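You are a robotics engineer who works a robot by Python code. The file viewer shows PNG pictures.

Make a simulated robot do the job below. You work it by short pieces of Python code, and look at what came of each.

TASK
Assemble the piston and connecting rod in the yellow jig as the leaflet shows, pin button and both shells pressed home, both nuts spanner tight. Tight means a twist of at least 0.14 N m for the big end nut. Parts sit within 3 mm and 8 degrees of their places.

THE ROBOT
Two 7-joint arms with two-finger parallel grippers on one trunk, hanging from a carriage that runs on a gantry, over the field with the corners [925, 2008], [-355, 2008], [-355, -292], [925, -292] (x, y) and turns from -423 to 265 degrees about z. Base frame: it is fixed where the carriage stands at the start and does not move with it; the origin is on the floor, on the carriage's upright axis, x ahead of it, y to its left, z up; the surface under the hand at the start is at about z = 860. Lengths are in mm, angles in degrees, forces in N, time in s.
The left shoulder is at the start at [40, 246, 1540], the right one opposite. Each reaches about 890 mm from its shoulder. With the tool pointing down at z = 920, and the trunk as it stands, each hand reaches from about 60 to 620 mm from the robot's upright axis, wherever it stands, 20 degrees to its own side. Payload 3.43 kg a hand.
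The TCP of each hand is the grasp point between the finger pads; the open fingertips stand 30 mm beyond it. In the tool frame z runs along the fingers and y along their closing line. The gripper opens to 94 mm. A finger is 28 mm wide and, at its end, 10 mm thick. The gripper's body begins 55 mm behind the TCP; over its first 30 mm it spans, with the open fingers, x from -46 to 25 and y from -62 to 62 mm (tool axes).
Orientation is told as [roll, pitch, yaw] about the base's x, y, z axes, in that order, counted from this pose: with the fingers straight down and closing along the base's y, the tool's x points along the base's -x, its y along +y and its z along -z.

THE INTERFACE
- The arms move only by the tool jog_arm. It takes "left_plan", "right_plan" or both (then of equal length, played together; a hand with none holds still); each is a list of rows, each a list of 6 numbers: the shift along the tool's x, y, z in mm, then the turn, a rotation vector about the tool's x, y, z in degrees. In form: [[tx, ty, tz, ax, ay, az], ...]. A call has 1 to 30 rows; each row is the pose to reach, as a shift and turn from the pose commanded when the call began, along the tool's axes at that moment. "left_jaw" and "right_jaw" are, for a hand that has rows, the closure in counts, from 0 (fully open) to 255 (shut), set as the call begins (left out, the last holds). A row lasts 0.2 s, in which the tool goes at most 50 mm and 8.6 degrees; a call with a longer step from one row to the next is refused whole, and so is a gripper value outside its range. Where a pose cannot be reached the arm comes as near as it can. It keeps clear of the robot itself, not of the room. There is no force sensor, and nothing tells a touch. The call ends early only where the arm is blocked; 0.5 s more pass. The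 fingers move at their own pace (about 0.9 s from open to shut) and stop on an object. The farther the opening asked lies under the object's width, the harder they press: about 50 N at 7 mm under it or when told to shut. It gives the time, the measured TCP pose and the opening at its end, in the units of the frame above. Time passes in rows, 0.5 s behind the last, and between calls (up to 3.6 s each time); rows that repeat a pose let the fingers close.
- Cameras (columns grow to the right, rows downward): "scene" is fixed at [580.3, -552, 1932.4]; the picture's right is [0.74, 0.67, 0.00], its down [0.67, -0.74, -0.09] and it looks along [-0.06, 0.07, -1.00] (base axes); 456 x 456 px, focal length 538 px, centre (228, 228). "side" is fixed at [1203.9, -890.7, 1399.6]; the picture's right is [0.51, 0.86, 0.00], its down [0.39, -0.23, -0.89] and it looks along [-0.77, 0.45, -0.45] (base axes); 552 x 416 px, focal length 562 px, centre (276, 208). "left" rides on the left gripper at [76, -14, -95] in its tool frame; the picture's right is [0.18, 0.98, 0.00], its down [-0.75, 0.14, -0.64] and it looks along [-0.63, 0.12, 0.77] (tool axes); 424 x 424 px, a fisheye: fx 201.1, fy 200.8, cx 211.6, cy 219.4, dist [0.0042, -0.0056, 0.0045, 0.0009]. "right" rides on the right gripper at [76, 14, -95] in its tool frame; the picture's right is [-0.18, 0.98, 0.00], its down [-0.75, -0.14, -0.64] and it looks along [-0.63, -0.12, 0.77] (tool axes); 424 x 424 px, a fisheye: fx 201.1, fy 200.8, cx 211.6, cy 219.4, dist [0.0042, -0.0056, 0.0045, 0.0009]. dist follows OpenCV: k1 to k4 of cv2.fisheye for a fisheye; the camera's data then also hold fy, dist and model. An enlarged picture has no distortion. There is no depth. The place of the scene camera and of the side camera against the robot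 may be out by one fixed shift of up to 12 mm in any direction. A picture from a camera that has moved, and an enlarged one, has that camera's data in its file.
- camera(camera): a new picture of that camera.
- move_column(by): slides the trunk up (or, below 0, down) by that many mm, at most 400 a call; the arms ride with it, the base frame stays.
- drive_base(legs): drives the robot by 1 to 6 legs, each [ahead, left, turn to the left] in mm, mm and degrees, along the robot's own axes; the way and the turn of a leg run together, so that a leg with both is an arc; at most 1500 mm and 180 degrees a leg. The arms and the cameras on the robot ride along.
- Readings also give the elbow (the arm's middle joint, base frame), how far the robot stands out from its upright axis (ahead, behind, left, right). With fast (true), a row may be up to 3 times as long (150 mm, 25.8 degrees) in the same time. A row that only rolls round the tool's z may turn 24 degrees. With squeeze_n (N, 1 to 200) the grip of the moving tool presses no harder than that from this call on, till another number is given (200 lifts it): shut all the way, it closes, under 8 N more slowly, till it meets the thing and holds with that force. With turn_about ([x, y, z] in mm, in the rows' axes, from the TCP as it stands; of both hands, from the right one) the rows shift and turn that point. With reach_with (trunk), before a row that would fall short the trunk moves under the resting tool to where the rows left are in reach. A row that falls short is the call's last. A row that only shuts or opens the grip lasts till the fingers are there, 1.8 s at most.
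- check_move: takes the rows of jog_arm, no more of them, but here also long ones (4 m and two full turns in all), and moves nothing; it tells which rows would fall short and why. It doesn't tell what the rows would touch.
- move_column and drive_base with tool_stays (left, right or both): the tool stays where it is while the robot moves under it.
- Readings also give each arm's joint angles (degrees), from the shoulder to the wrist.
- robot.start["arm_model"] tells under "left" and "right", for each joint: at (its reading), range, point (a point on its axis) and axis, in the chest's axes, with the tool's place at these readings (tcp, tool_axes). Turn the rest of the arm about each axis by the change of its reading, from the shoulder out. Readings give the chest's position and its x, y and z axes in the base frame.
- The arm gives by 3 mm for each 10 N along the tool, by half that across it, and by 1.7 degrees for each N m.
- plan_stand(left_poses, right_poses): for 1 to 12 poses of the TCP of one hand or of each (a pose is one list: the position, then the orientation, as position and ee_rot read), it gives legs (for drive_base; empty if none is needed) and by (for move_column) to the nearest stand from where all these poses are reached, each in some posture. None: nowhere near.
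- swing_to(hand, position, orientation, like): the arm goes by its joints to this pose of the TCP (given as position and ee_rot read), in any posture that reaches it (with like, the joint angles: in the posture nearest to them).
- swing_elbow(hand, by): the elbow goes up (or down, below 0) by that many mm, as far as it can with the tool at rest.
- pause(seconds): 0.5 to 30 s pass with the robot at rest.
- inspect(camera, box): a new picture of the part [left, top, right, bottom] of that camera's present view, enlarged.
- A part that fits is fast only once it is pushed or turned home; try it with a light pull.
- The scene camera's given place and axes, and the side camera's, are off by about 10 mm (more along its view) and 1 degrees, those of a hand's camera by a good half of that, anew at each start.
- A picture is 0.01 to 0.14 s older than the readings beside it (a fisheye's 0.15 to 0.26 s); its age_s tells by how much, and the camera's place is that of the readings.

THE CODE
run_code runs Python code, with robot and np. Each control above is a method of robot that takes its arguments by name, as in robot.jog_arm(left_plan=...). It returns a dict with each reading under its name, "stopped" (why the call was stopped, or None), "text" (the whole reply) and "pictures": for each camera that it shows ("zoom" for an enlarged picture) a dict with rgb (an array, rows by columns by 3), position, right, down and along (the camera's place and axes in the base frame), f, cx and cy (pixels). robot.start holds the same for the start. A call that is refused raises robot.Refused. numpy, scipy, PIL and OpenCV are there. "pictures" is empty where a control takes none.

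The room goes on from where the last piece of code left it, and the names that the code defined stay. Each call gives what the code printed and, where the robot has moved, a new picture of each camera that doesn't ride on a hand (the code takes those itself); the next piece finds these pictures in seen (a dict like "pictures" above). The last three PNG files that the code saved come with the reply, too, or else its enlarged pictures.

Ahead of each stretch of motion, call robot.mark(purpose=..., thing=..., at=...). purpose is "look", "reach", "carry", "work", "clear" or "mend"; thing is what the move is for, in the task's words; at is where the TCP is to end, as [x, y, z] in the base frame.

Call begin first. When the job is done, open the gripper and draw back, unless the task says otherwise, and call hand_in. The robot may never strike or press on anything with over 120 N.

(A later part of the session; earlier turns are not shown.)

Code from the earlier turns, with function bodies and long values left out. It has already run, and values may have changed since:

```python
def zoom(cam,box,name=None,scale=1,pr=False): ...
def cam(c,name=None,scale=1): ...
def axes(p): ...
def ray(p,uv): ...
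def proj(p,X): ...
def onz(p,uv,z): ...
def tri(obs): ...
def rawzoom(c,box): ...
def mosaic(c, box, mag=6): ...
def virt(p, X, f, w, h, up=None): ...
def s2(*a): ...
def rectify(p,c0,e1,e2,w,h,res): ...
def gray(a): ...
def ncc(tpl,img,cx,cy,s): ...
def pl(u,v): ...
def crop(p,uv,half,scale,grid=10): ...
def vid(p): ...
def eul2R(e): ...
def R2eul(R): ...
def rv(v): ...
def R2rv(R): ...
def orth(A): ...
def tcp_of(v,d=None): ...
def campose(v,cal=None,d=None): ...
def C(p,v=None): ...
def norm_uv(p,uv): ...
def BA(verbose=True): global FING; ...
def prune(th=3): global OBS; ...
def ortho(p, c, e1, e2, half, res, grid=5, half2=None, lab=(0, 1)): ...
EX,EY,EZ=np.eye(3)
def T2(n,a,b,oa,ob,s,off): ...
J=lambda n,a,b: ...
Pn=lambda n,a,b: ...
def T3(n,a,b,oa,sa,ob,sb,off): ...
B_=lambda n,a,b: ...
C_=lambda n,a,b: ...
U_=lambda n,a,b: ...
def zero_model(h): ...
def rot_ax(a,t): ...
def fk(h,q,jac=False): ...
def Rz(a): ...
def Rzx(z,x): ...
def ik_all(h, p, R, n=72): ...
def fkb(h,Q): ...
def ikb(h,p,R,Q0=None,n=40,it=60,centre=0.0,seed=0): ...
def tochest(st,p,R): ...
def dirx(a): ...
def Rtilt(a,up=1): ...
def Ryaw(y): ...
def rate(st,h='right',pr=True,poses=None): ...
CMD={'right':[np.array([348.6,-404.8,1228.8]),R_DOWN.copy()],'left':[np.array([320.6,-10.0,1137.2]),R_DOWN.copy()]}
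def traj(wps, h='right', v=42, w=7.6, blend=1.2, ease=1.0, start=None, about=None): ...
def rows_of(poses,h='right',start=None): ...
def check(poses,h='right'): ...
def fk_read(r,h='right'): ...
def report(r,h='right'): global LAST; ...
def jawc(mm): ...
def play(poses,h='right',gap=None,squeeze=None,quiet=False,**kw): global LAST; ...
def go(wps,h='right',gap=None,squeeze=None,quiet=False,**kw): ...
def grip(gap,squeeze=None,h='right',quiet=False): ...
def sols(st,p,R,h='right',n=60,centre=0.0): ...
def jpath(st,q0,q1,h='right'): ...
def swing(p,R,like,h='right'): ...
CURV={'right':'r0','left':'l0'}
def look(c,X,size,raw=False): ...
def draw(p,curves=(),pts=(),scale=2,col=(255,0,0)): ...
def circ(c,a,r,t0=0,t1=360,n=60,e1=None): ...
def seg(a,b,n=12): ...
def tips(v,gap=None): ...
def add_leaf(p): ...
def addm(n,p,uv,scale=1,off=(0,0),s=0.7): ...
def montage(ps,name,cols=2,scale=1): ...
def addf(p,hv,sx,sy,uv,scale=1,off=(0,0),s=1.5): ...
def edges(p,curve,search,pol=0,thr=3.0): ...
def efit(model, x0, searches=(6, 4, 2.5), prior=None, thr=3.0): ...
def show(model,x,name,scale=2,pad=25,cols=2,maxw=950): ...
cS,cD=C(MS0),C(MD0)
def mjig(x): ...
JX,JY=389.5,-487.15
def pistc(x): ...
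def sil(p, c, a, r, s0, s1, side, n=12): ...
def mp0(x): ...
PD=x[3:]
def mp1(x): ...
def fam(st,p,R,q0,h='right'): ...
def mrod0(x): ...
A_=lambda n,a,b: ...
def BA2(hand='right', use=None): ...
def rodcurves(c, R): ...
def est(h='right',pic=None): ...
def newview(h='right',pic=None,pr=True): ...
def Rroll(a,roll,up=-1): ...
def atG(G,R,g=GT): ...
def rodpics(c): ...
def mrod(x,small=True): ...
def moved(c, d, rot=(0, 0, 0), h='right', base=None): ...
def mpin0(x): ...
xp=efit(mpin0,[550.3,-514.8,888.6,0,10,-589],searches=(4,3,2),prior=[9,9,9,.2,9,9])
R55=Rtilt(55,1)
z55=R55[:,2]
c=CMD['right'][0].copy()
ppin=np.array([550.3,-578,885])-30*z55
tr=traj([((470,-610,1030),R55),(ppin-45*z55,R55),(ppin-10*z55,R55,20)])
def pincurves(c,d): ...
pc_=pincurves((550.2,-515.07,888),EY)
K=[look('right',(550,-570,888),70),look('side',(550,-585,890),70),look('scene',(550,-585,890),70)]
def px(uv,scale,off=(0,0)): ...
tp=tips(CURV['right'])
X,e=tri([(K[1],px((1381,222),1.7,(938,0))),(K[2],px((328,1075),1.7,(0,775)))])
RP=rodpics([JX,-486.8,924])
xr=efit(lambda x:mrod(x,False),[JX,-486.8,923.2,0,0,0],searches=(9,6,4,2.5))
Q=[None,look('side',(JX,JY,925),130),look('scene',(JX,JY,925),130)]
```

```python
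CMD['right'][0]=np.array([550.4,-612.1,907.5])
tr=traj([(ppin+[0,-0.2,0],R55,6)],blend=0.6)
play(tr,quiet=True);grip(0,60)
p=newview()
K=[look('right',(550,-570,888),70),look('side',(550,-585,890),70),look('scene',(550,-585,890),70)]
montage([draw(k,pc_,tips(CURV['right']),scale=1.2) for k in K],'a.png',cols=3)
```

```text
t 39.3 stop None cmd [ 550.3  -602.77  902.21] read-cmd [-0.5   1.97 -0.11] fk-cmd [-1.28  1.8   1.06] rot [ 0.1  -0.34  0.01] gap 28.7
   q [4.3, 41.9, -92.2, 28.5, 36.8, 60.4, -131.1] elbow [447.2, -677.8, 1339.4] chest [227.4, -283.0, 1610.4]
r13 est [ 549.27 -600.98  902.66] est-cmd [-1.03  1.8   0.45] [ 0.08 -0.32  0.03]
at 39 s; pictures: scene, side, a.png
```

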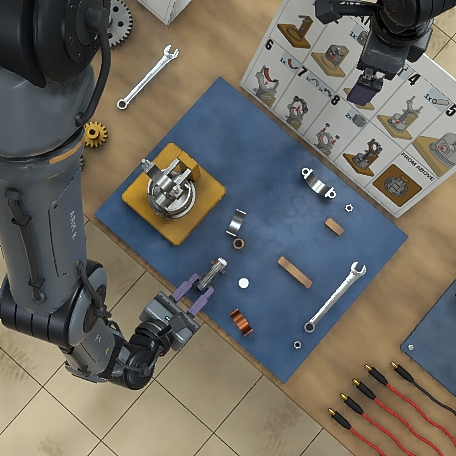

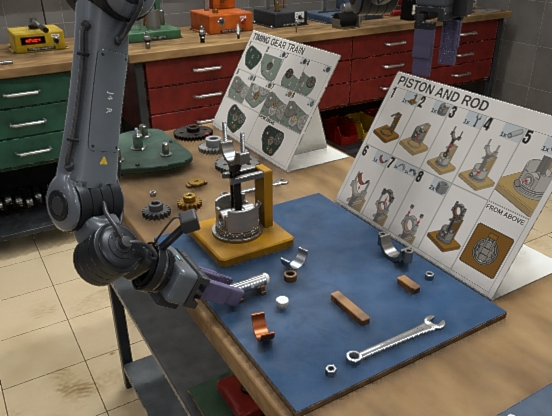

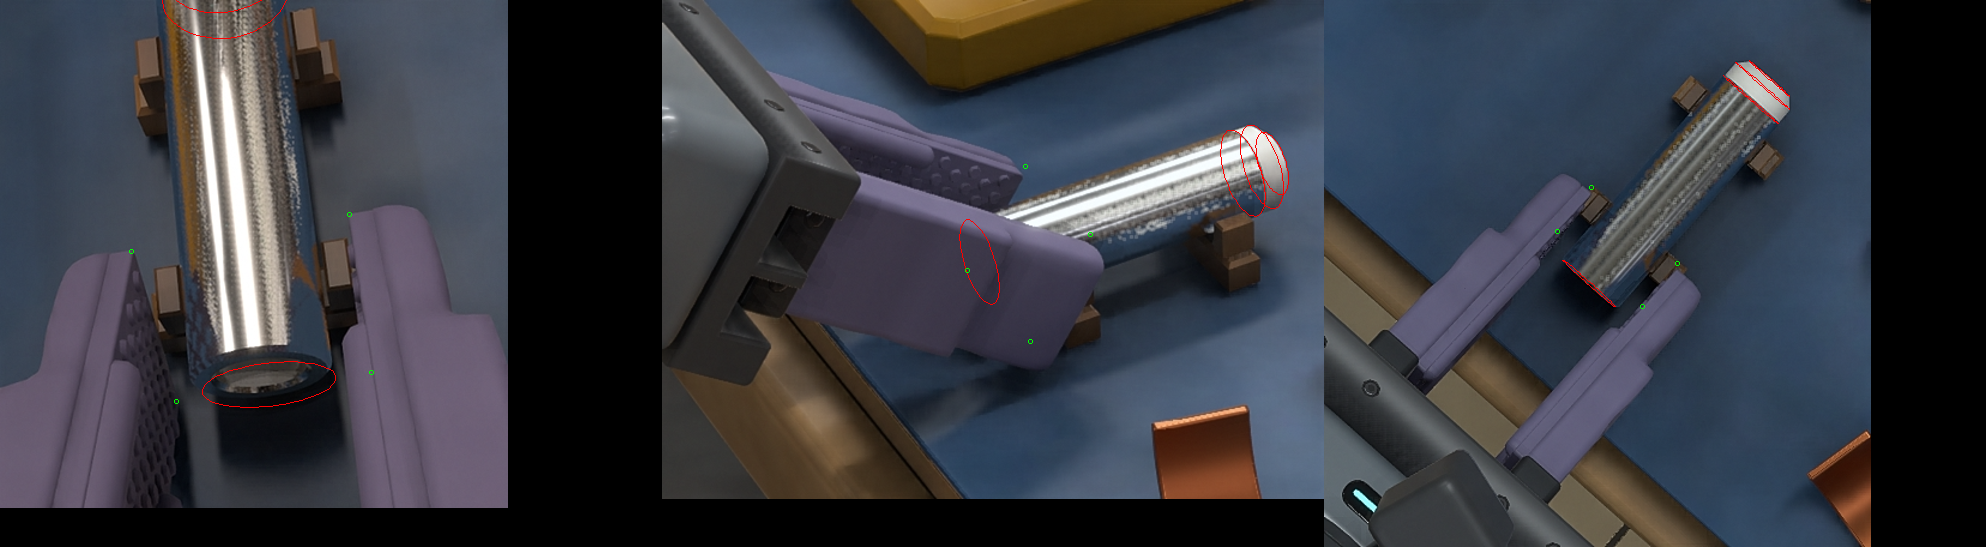

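```python
montage([crop(K[1],(300,160),60,7),crop(K[2],(245,195),70,6)],'a.png')
print(proj(K[1],tips(CURV['right'])),proj(K[2],tips(CURV['right'])),tips(CURV['right']))
```

```text
[[357.38 195.71]
 [303.14 139.22]
 [307.56 284.88]
 [254.81 226.19]] [[295.23 220.24]
 [223.23 156.58]
 [265.86 255.76]
 [195.34 193.29]] [array([ 564.71, -568.61,  896.66]), array([ 533.88, -568.62,  896.49]), array([ 564.84, -584.1 ,  874.47]), array([ 534.01, -584.11,  874.3 ])]
at 39 s; pictures: a.png
```

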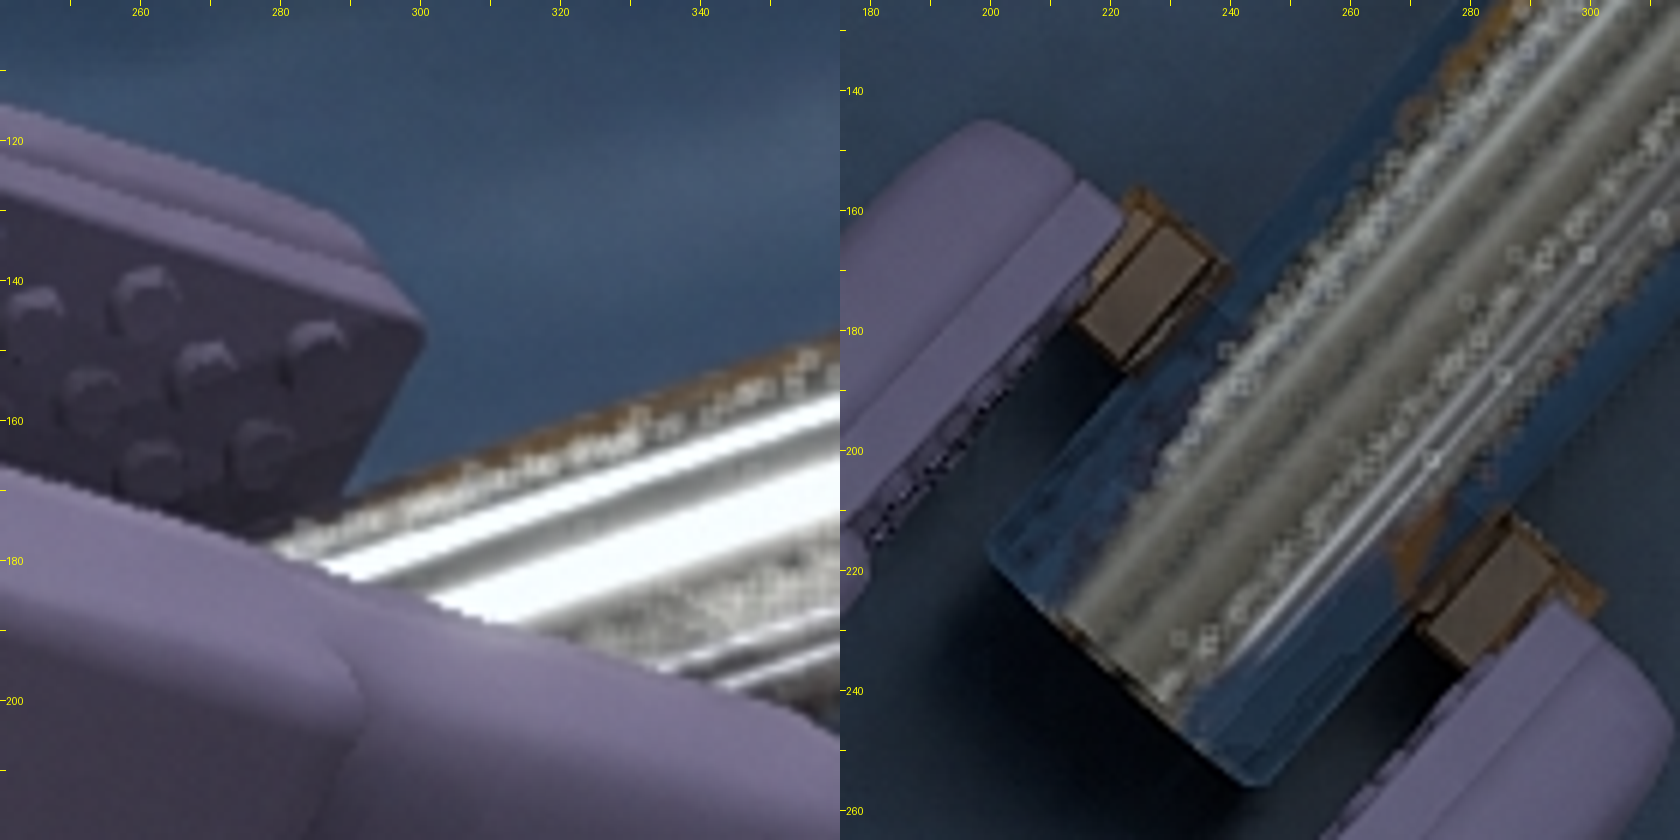

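```python
print(tri([(K[1],(301.3,147)),(K[2],(222.5,161.5))]))
robot.mark(purpose='mend',thing='piston pin',at=[550.3,-605.3,903])
c=CMD['right'][0].copy()
play([tuple(CMD['right'])]*2+[(c+[0,-2.5,1.0],R55)],gap=33,quiet=True);grip(0,60)
p=newview()
K=[look('right',(550,-570,888),70),look('side',(550,-585,890),70),look('scene',(550,-585,890),70)]
montage([draw(k,pc_,tips(CURV['right']),scale=1.2) for k in K],'a.png',cols=3)
```

```text
(array([ 534.75, -569.86,  894.95]), [0.15273952533209553, 0.15273952533258375])
t 41.6 stop None cmd [ 550.3  -605.27  903.21] read-cmd [-0.2   1.17 -0.01] fk-cmd [-1.01  2.01  1.03] rot [ 0.1  -0.34  0.01] gap 18.7
   q [4.2, 42.0, -92.0, 28.3, 36.8, 60.8, -131.1] elbow [445.9, -679.8, 1337.7] chest [227.5, -283.0, 1610.4]
r14 est [ 549.81 -603.99  903.95] est-cmd [-0.49  1.29  0.74] [ 0.08 -0.3   0.06]
at 42 s; pictures: scene, side, a.png
```

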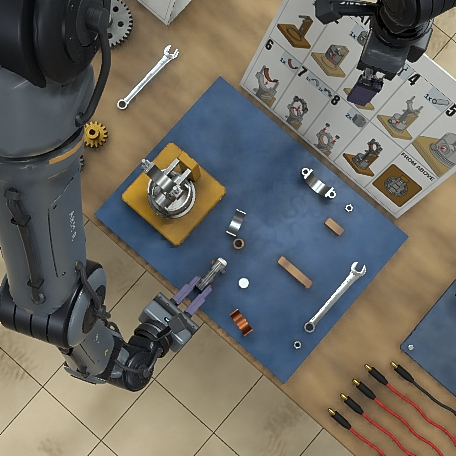

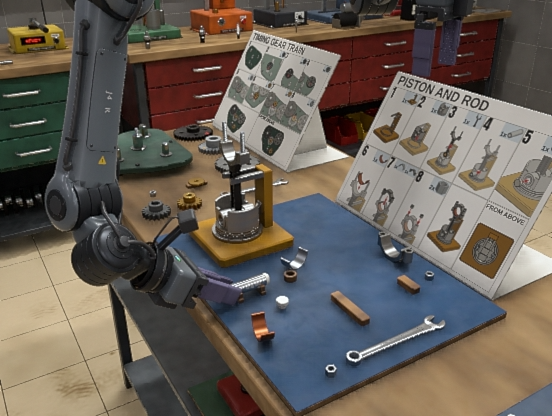

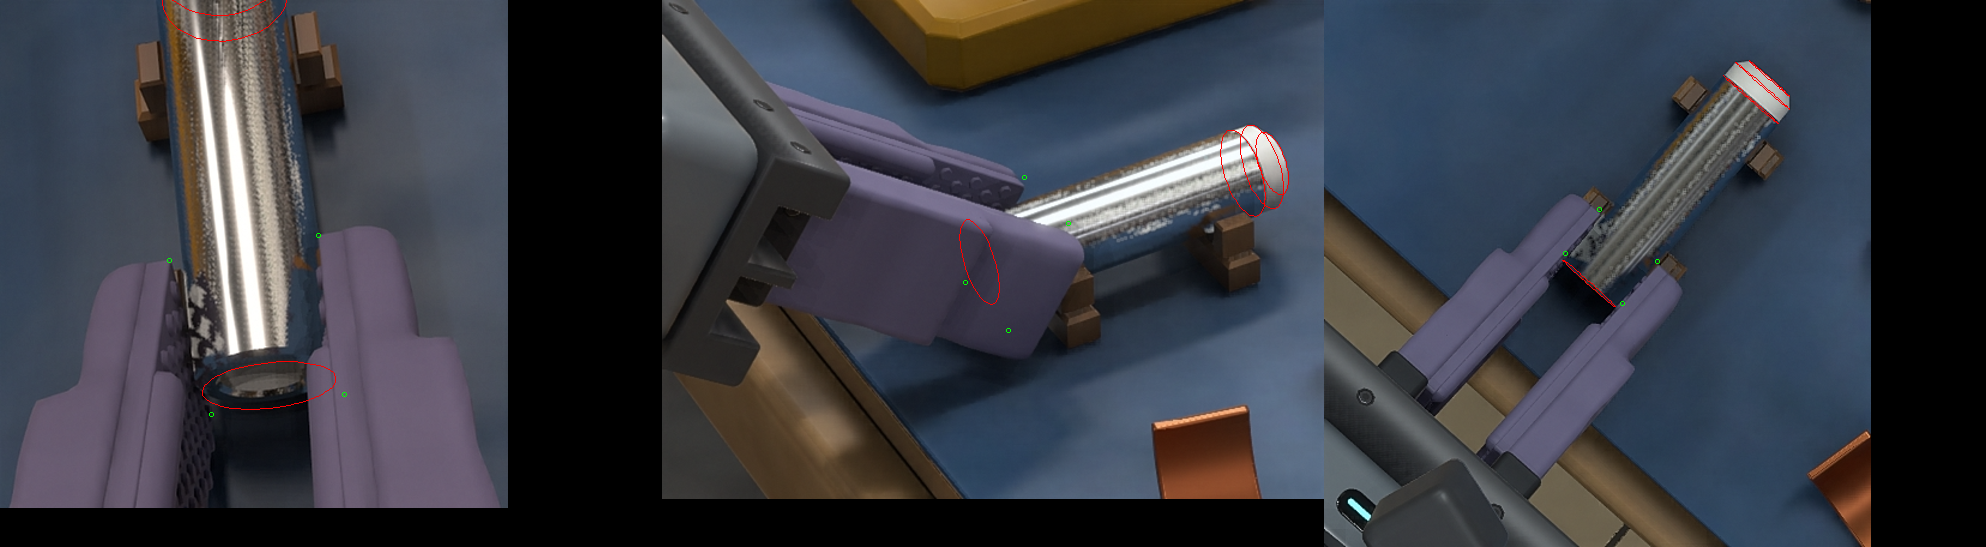

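```python
dp=CMD['right'][0]-np.array([550.2,-515.07,888])
robot.mark(purpose='carry',thing='piston pin',at=[389.6,-555,939])
tr=traj([(np.array([550.2,-517,915])+dp,R55,14),(np.array([500,-548,935])+dp,R55),(np.array([400,-548,928])+dp,R55),(np.array([389.55,-533,925])+dp,R55,15)])
check(tr);play(tr)
p=newview()
def pinpics(c): return [look('side',np.array(c)-[0,25,0],90),look('scene',np.array(c)-[0,25,0],90)]
def mpin(x,s0=-55,front=True):
    c=x[:3];d=rv([x[3],0,x[4]])@EY;D_,S_=PP;o=[]
    for p in PP:
        for sd in(-1,1):
            if front: o.append((p,sil(p,c,d,9.72,-7,-3.5,sd,6)))
            o.append((p,sil(p,c,d,10.02,s0,-10,sd,20)))
    if front: o+=[(S_,seg(c-EX*6+EZ*2,c+EX*6+EZ*2)),(D_,circ(c-d*7.6,d,9.9,-60,60,e1=EX+EZ*.5))]
    return o
PP=pinpics([389.55,-533,925])
xp=efit(mpin,[389.5,-533,924.5,0,0],searches=(9,6,4,2.5));show(mpin,xp,'a.png')
draw(look('right',(389.5,-540,924),80),pincurves(xp[:3],rv([xp[3],0,xp[4]])@EY)+[circ((389.55,-520,923.8),EY,10.95)]).save('b.png')
```

```text
every row is in reach
t 43.9 stop None cmd [ 389.65 -623.2   940.21] read-cmd [ 1.95  1.3  -1.31] fk-cmd [ 1.01 -0.64 -0.75] rot [ 0.   -0.34  0.11] gap 18.7
   q [-6.0, 52.9, -104.7, 53.5, 51.9, 43.1, -137.1] elbow [417.6, -742.9, 1383.1] chest [227.5, -283.0, 1610.3]
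r15 est [ 391.56 -623.22  939.19] est-cmd [ 1.91 -0.01 -1.02] [-0.04 -0.4   0.09]
fit [ 390.47 -534.46  923.83    2.46   -2.34] sd [0.13 0.12 0.18 0.54 0.33] n 105 med 0.77
at 44 s; pictures: scene, side, a.png, b.png
```

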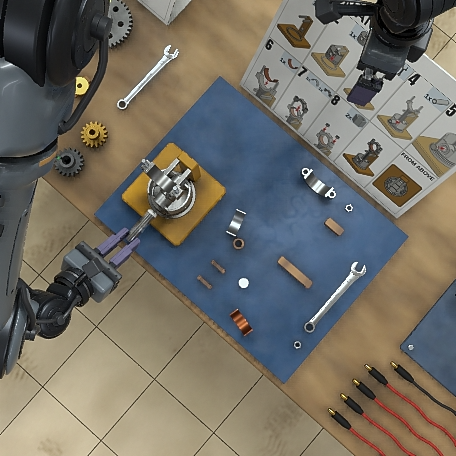

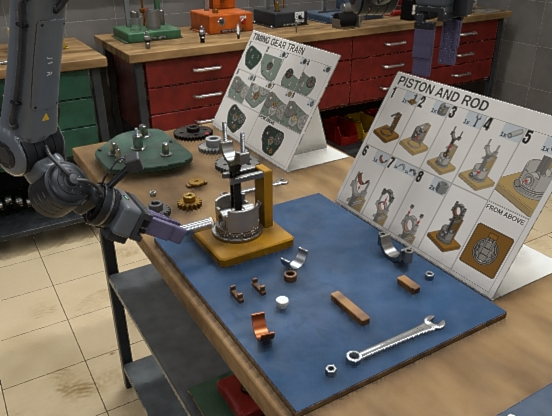

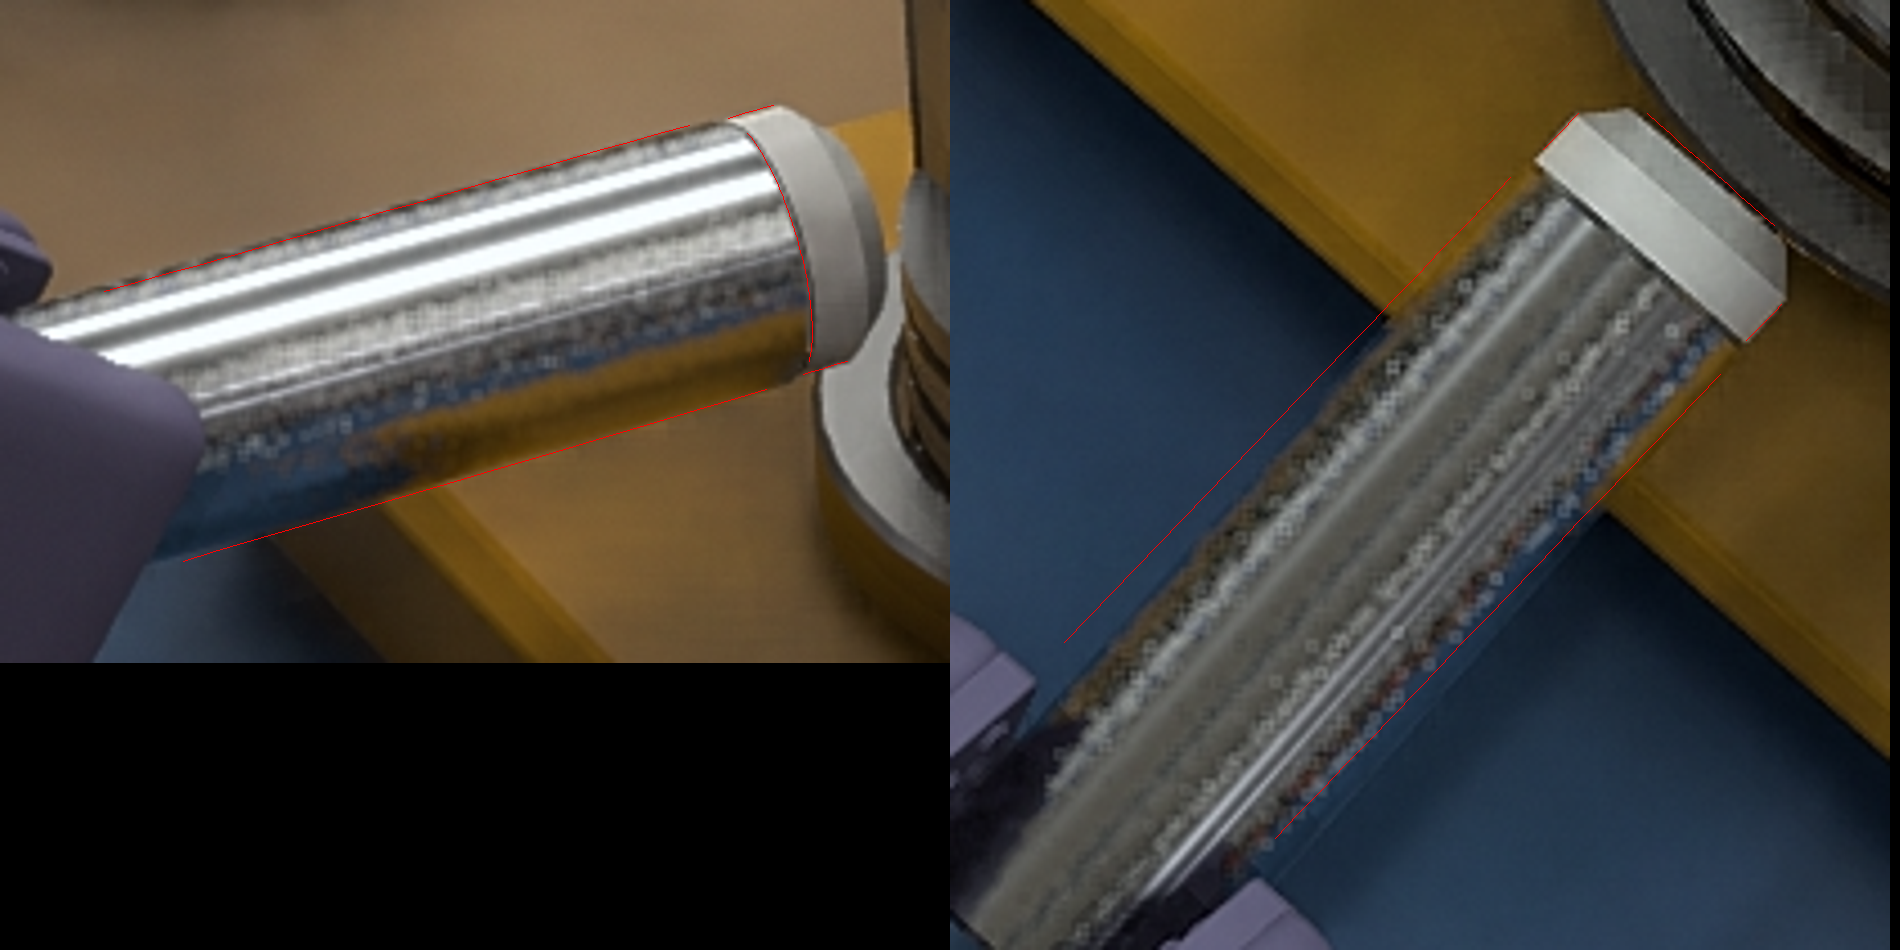

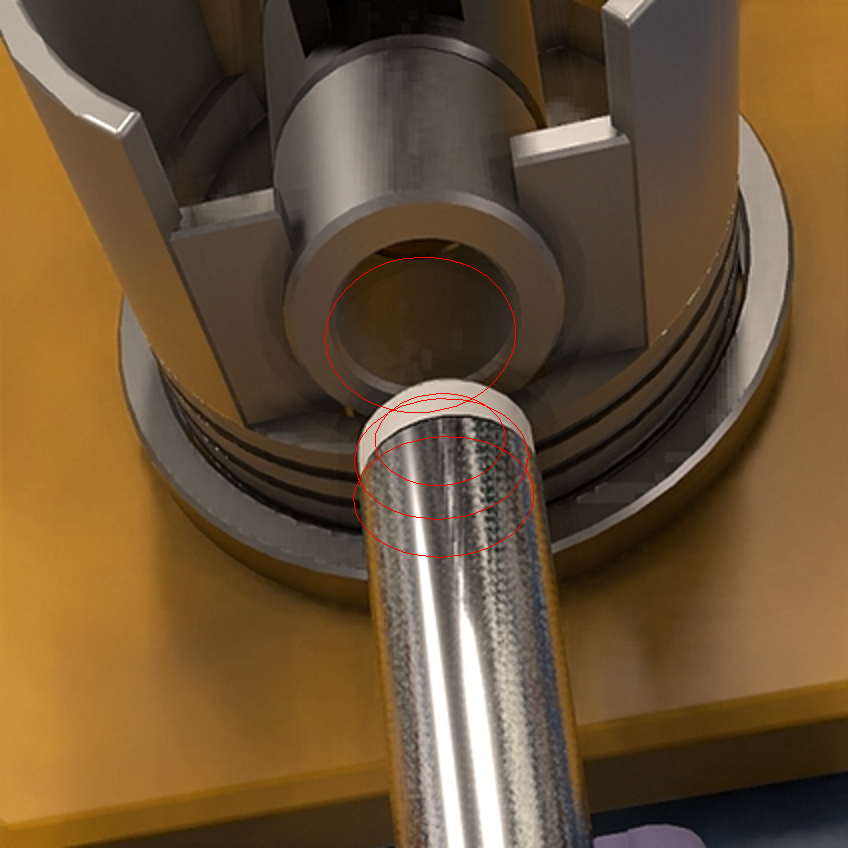

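```python
def mpin(x):
    c=x[:3];d=rv([x[3],0,0.1])@EY;D_,S_=PP;o=[]
    for p in PP:
        for sd in(-1,1): o.append((p,sil(p,c,d,9.72,-7,-3.5,sd,8)))
    o+=[(D_,sil(D_,c,d,10.02,-58,-10,sd,25)) for sd in(-1,1)]
    o+=[(S_,circ(c-d*7.5,d,9.7,-70,70,e1=EZ)),(D_,circ(c-d*7.5,d,9.8,-60,60,e1=EX+EZ*.5))]
    return o
PP0=PP;PP=[cD,cS];x00=efit(mpin,[550.2,-515.07,888,0]);PP=PP0
xp=efit(mpin,[390.4,-534.5,923.8,0],searches=(6,4,2.5));show(mpin,xp,'a.png',maxw=700)
```

```text
fit [ 550.12 -514.62  888.12    1.4 ] sd [0.08 0.04 0.11 0.18] n 161 med 0.25
fit [ 390.13 -534.55  923.45    0.12] sd [0.1  0.04 0.11 0.2 ] n 148 med 0.20
at 44 s; pictures: a.png
```

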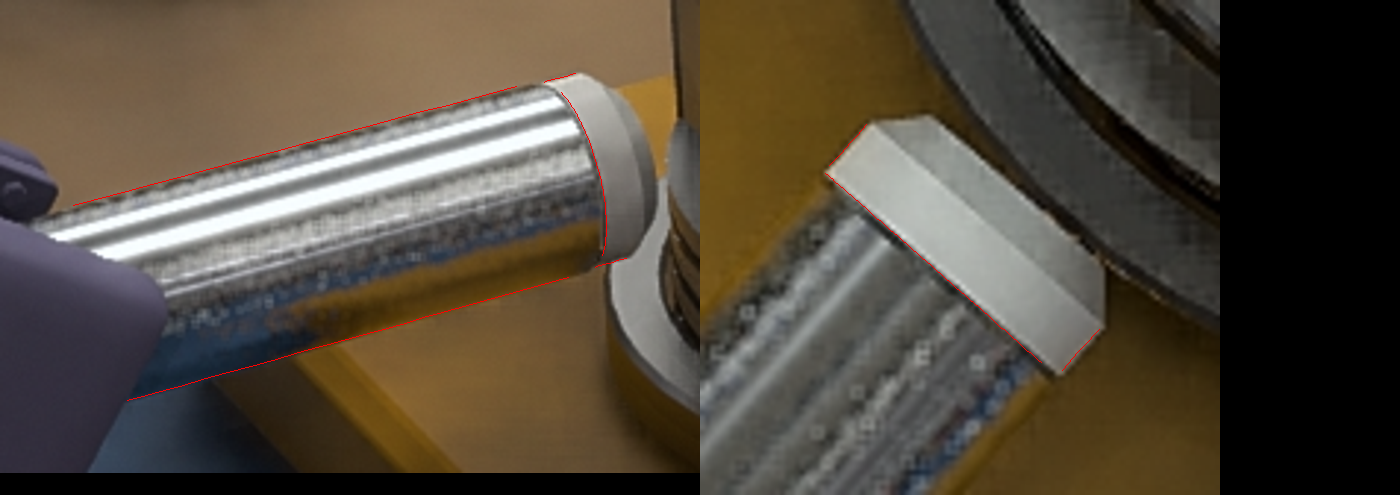

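```python
robot.mark(purpose='work',thing='piston pin',at=[389.2,-555,940.5])
c=CMD['right'][0].copy()
go([(c+[-0.5,6,0.4],R55,5),(c+[-0.5,44,0.4],R55,6)],blend=0.6)
p=newview()
K=[look('side',(JX,-520,930),110),look('scene',(JX,-520,930),110),look('right',(JX,-520,924),90)]
montage([draw(k,pincurves((389.55,-491,923.6),EY),scale=1.2) for k in K],'a.png',cols=3)
```

```text
t 45.9 stop None cmd [ 389.15 -579.2   940.61] read-cmd [ 0.65 -2.6  -0.61] fk-cmd [ 0.75 -2.82  0.22] rot [-0.6  -0.41 -0.07] gap 18.7
   q [0.1, 54.5, -110.2, 63.8, 47.2, 35.5, -142.4] elbow [439.5, -741.6, 1389.0] chest [227.5, -283.5, 1610.3]
r16 est [ 389.6  -581.88  940.3 ] est-cmd [ 0.45 -2.68 -0.31] [-0.62 -0.4  -0.02]
at 46 s; pictures: scene, side, a.png
```

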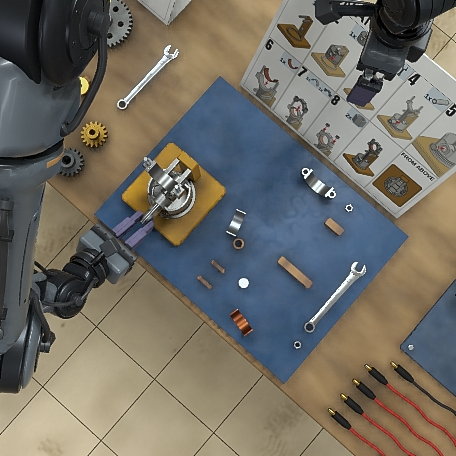

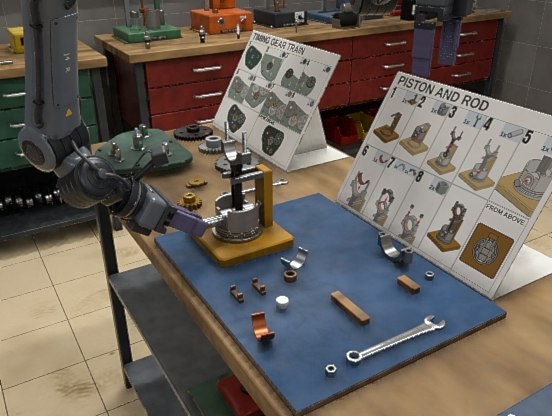

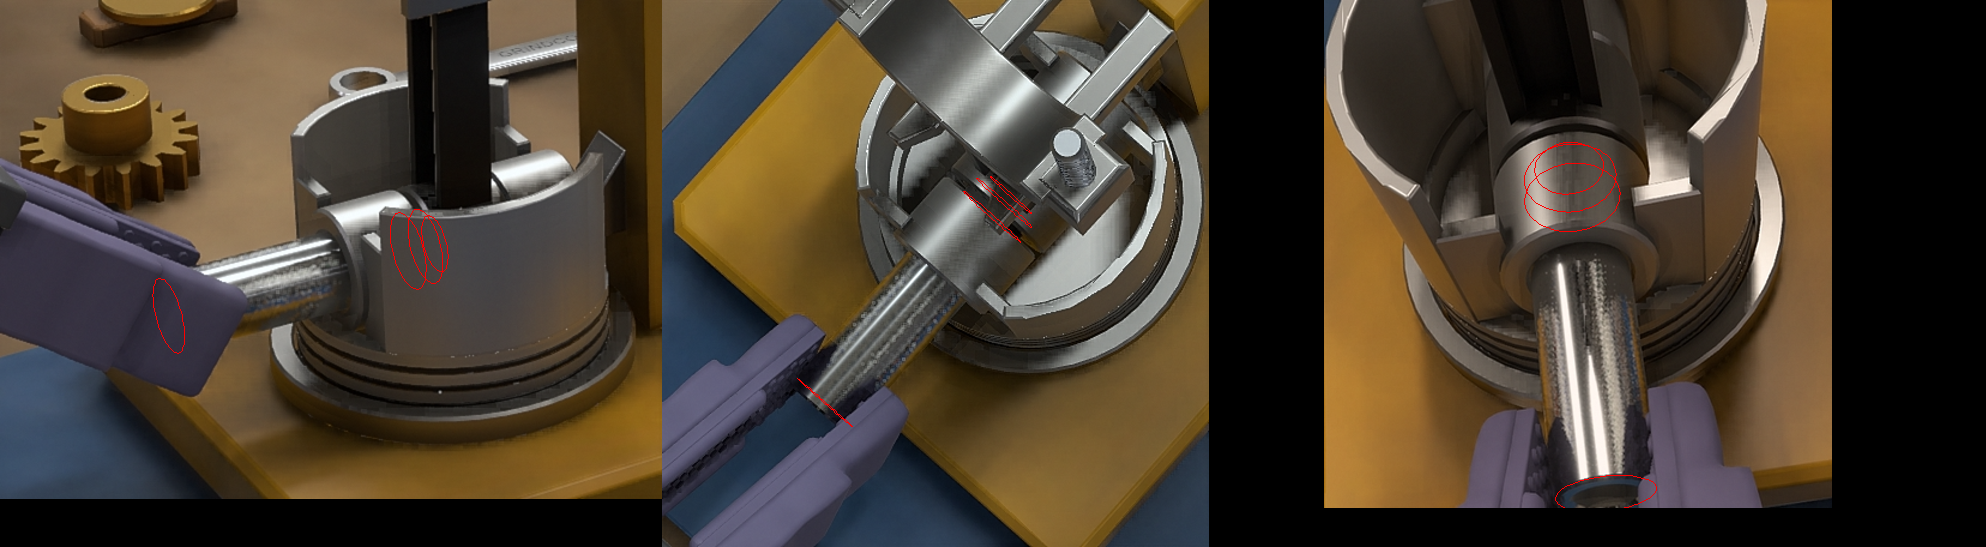

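```python
def rodfit(x0=None,pr=True):
    global RP
    RP=rodpics([JX,-486.8,924]);return efit(lambda x:mrod(x,False),x0 if x0 is not None else [JX,-486.8,923.4,0,0,0],searches=(9,6,4,2.5))
xr=rodfit()
Q=[None,look('side',(JX,JY,925),130),look('scene',(JX,JY,925),130)]
def mp2(x):
    zt,r,ub,zb,rb,zl,uw=PD;c=x[:3];a=x[3];u=Rz(a)@EX;v=Rz(a)@EY;S_,D_=Q[2],Q[1]
    return [(S_,circ(c+EZ*zt,EZ,r,a+45,a+135)),(S_,circ(c+EZ*zt,EZ,r,a-70,a-45)),(D_,circ(c+EZ*zt,EZ,r,a-90,a-45)),(D_,circ(c+EZ*zl,EZ,r,a+15,a+35)),
     (D_,seg(c+u*uw+v*np.sqrt(r*r-uw*uw)+EZ*25,c+u*uw+v*np.sqrt(r*r-uw*uw)+EZ*58))]
x1=efit(mp2,[JX,JY,890.2,-90],searches=(5,3,2))
def mring(x):
    c=x[:3];return [(Q[2],circ(c,EZ,46.37,-70,40)),(Q[1],circ(c,EZ,46.37,-100,20))]
efit(mring,[JX,JY,898.5])
montage([draw(look('right',(JX,-500,930),40),scale=2),draw(look('side',(JX,-510,930),40),scale=2)],'a.png')
```

```text
fit [ 385.32 -483.31  922.82    0.42    1.4    -0.71] sd [0.34 0.19 0.1  0.08 0.12 0.13] n 179 med 0.60
fit [ 389.11 -486.42  889.95  -90.24] sd [0.07 0.07 0.06 0.22] n 198 med 0.21
fit [ 389.48 -487.15  898.51] sd [0.06 0.09 0.08] n 97 med 0.06
montage too large (2208, 848)
at 46 s; pictures: none, as the robot has not moved
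```

```python
show(lambda x:mrod(x,False),xr,'a.png',cols=3,maxw=600)
montage([draw(look('right',(JX,-500,930),40),scale=2),draw(look('side',(JX,-510,930),40),scale=1.8)],'b.png')
```

```text
at 46 s; pictures: a.png, b.png
```

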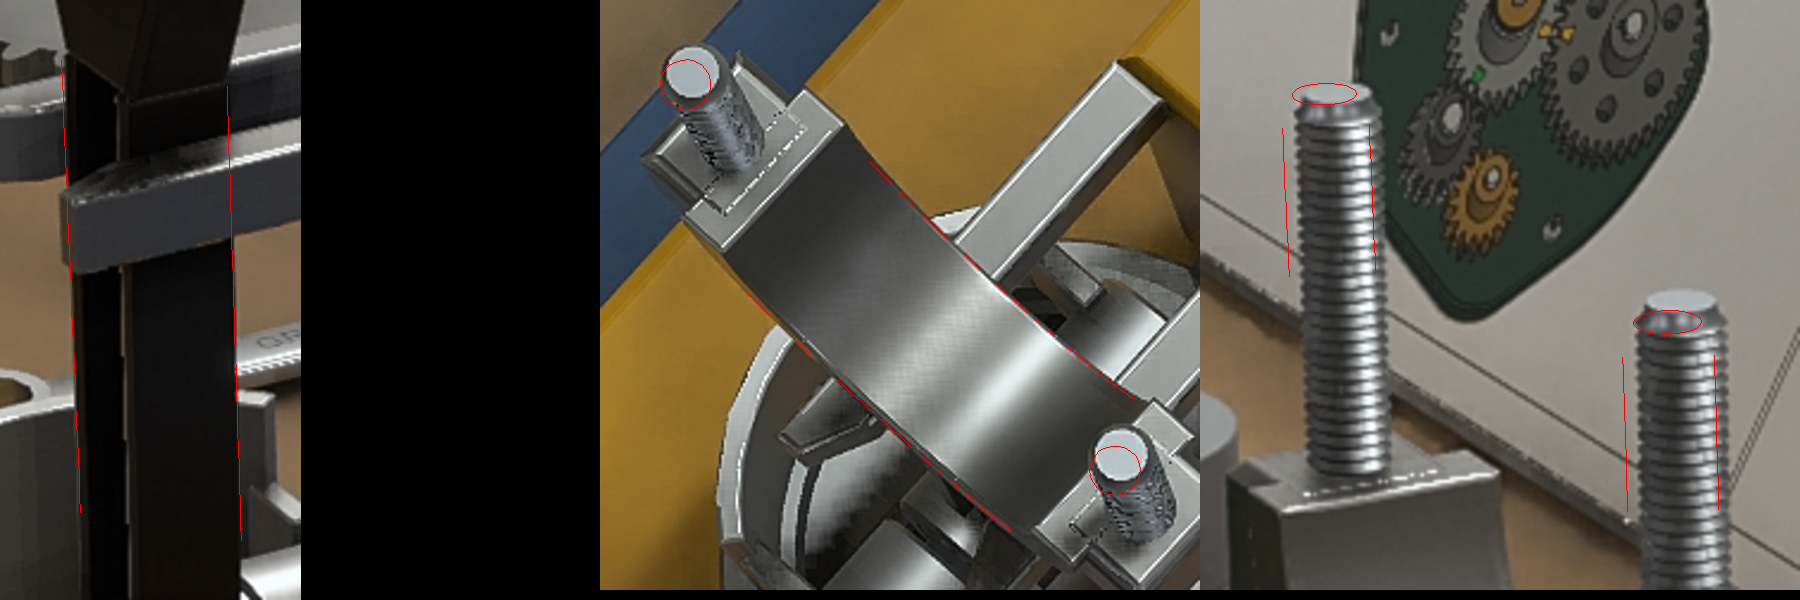

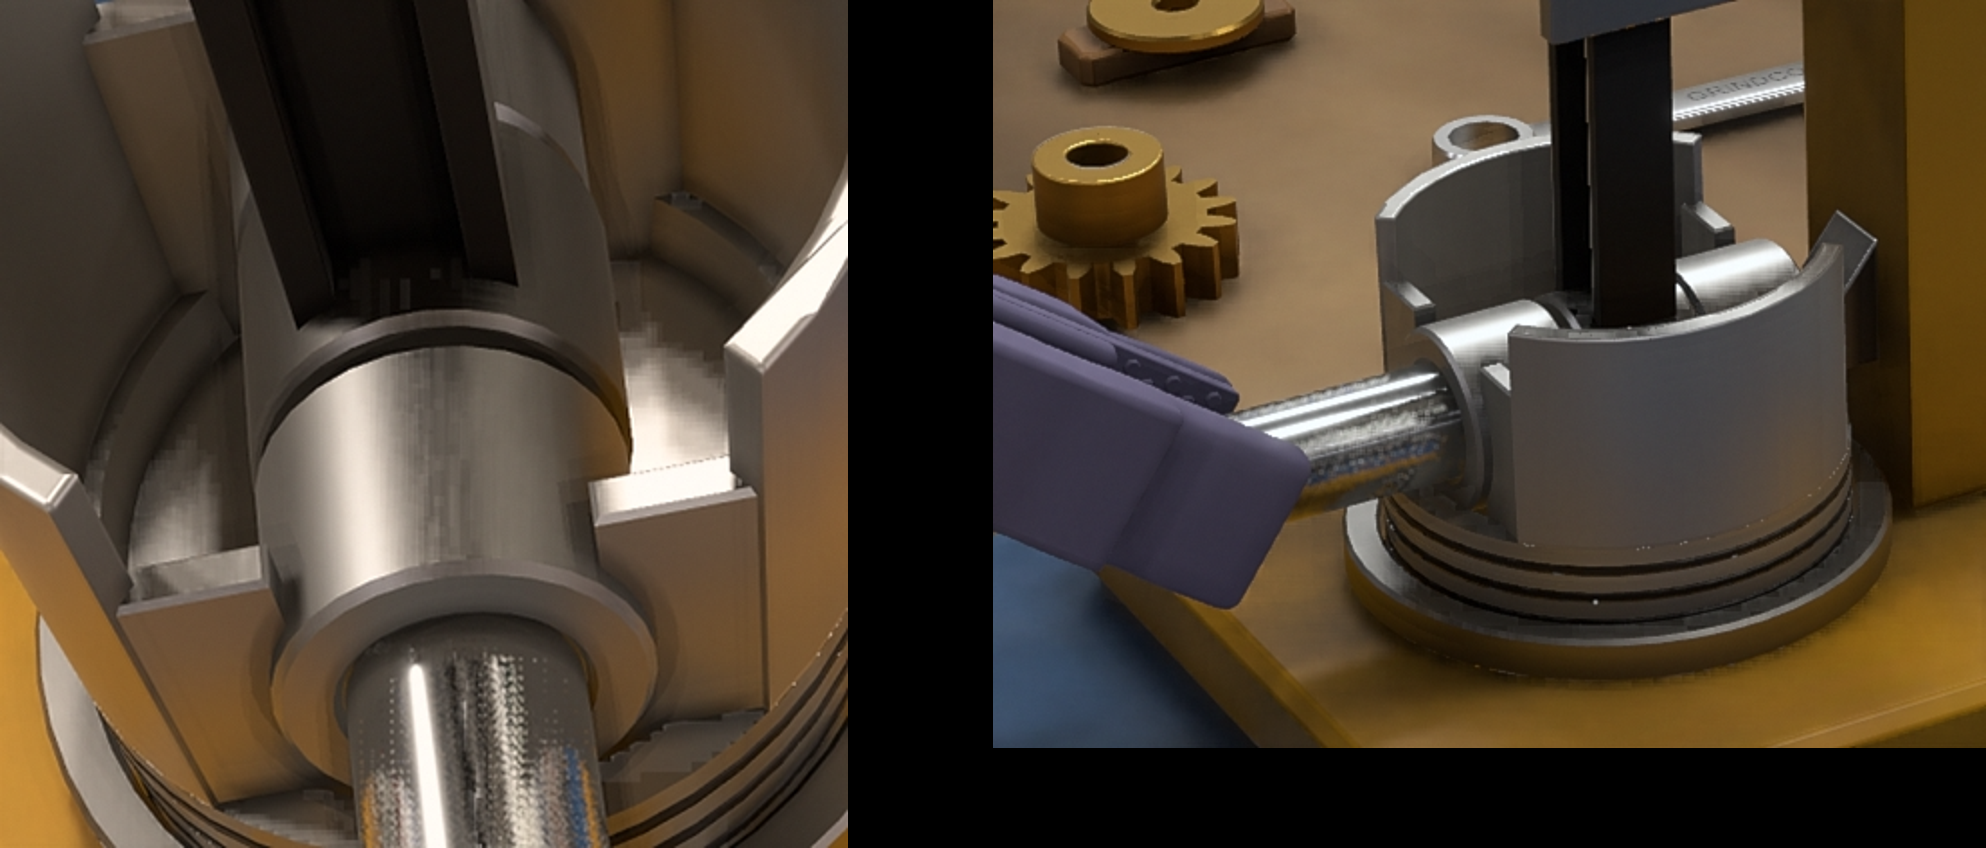

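```python
xr=efit(lambda x:mrod(x,False),[389.2,-485.4,923.5,0,-0.2,0],searches=(4,3,2.5));show(lambda x:mrod(x,False),xr,'a.png',cols=3,maxw=600)
ortho(look('scene',(JX,-540,930),60),(389.5,-535,924),EX,EY,45,0.1).save('b.png')
```

```text
fit [ 388.63 -484.88  923.45   -0.25   -0.02   -0.6 ] sd [0.42 0.25 0.12 0.13 0.15 0.21] n 143 med 0.43
at 46 s; pictures: a.png, b.png
```

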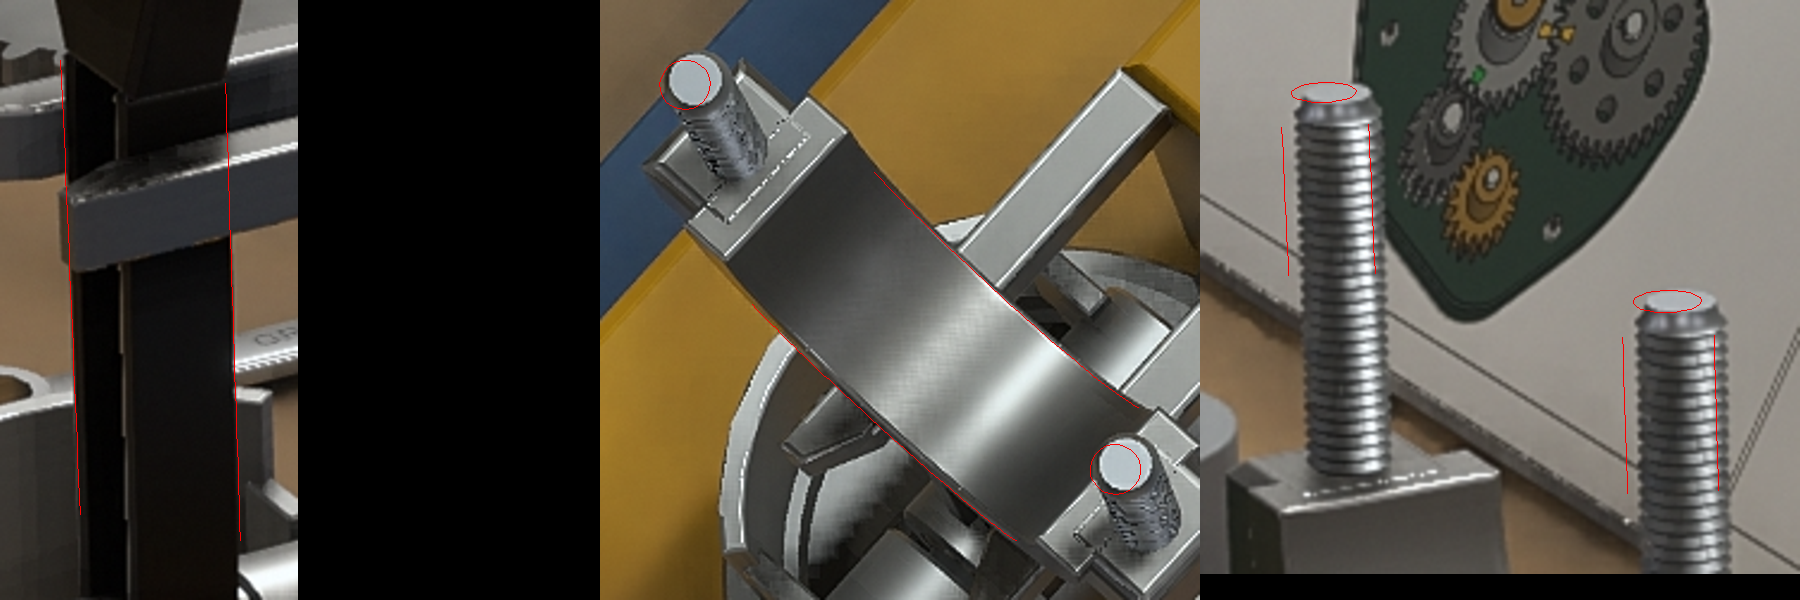

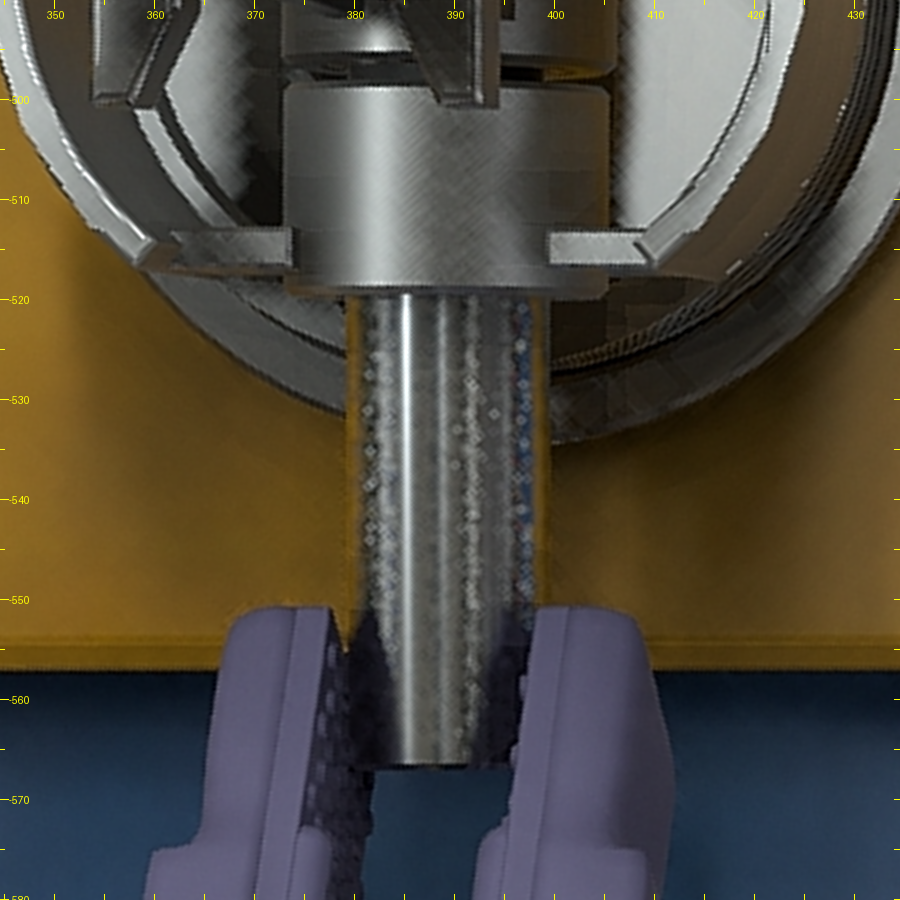

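```python
robot.mark(purpose='mend',thing='piston pin',at=[389.1,-570,940.3])
cp=np.array([389.2,-508,923.8])
go([(*moved(cp,[0,-4.5,-0.1],(-0.2,0,0)),3),(*moved(cp,[0,-4.0,-0.5],(-0.4,0,0)),1),(*moved(cp,[0,8,-0.5],(-0.4,0,0)),2)],blend=0.5)
p=newview()
ortho(look('scene',(JX,-540,930),60),(389.5,-530,924),EX,EY,45,0.12).save('b.png')
```

```text
t 48.1 stop None cmd [ 389.15 -571.09  940.6 ] read-cmd [-0.15  2.49  0.6 ] fk-cmd [0.26 2.44 0.2 ] rot [-0.2  -0.47 -0.25] gap 18.7
   q [1.1, 54.4, -110.8, 65.8, 46.3, 33.8, -143.5] elbow [440.1, -739.3, 1387.6] chest [227.6, -283.1, 1610.4]
r17 est [ 389.2  -568.65  940.61] est-cmd [0.05 2.44 0.  ] [-0.15 -0.49 -0.24]
at 48 s; pictures: scene, side, b.png
```

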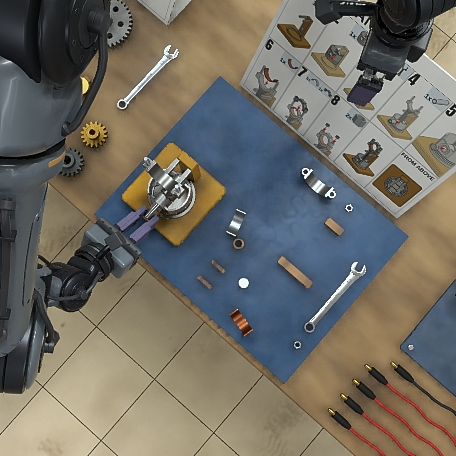

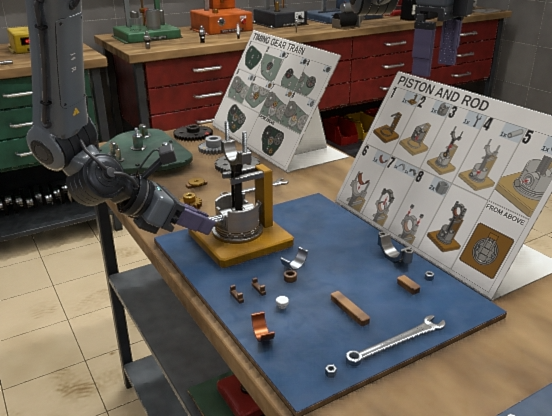

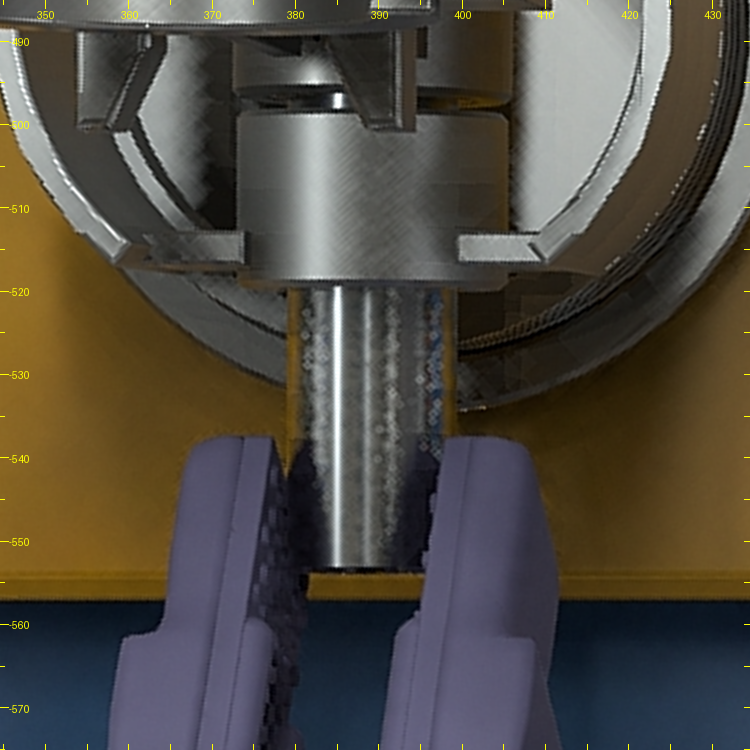

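```python
robot.mark(purpose='work',thing='piston pin',at=[389.2,-556,940.6])
go([(*moved(cp,[0.15,4,0.2],(0.3,0,0.15)),2),(*moved(cp,[0.15,14.7,0.2],(0.3,0,0.15)),2.5)],blend=0.5)
p=newview()
ortho(look('scene',(JX,-520,930),60),(389.5,-520,924),EX,EY,45,0.12).save('b.png')
```

```text
t 49.7 stop None cmd [ 389.47 -556.47  940.47] read-cmd [ 0.13 -3.23 -0.77] fk-cmd [ 0.32 -3.58 -0.67] rot [-0.6  -0.23 -0.08] gap 18.7
   q [2.4, 54.5, -111.6, 67.6, 44.9, 32.5, -144.5] elbow [448.3, -740.1, 1391.5] chest [228.2, -283.5, 1609.2]
r18 est [ 389.72 -559.88  939.86] est-cmd [ 0.25 -3.41 -0.61] [-0.61 -0.26 -0.1 ]
at 50 s; pictures: scene, side, b.png
```

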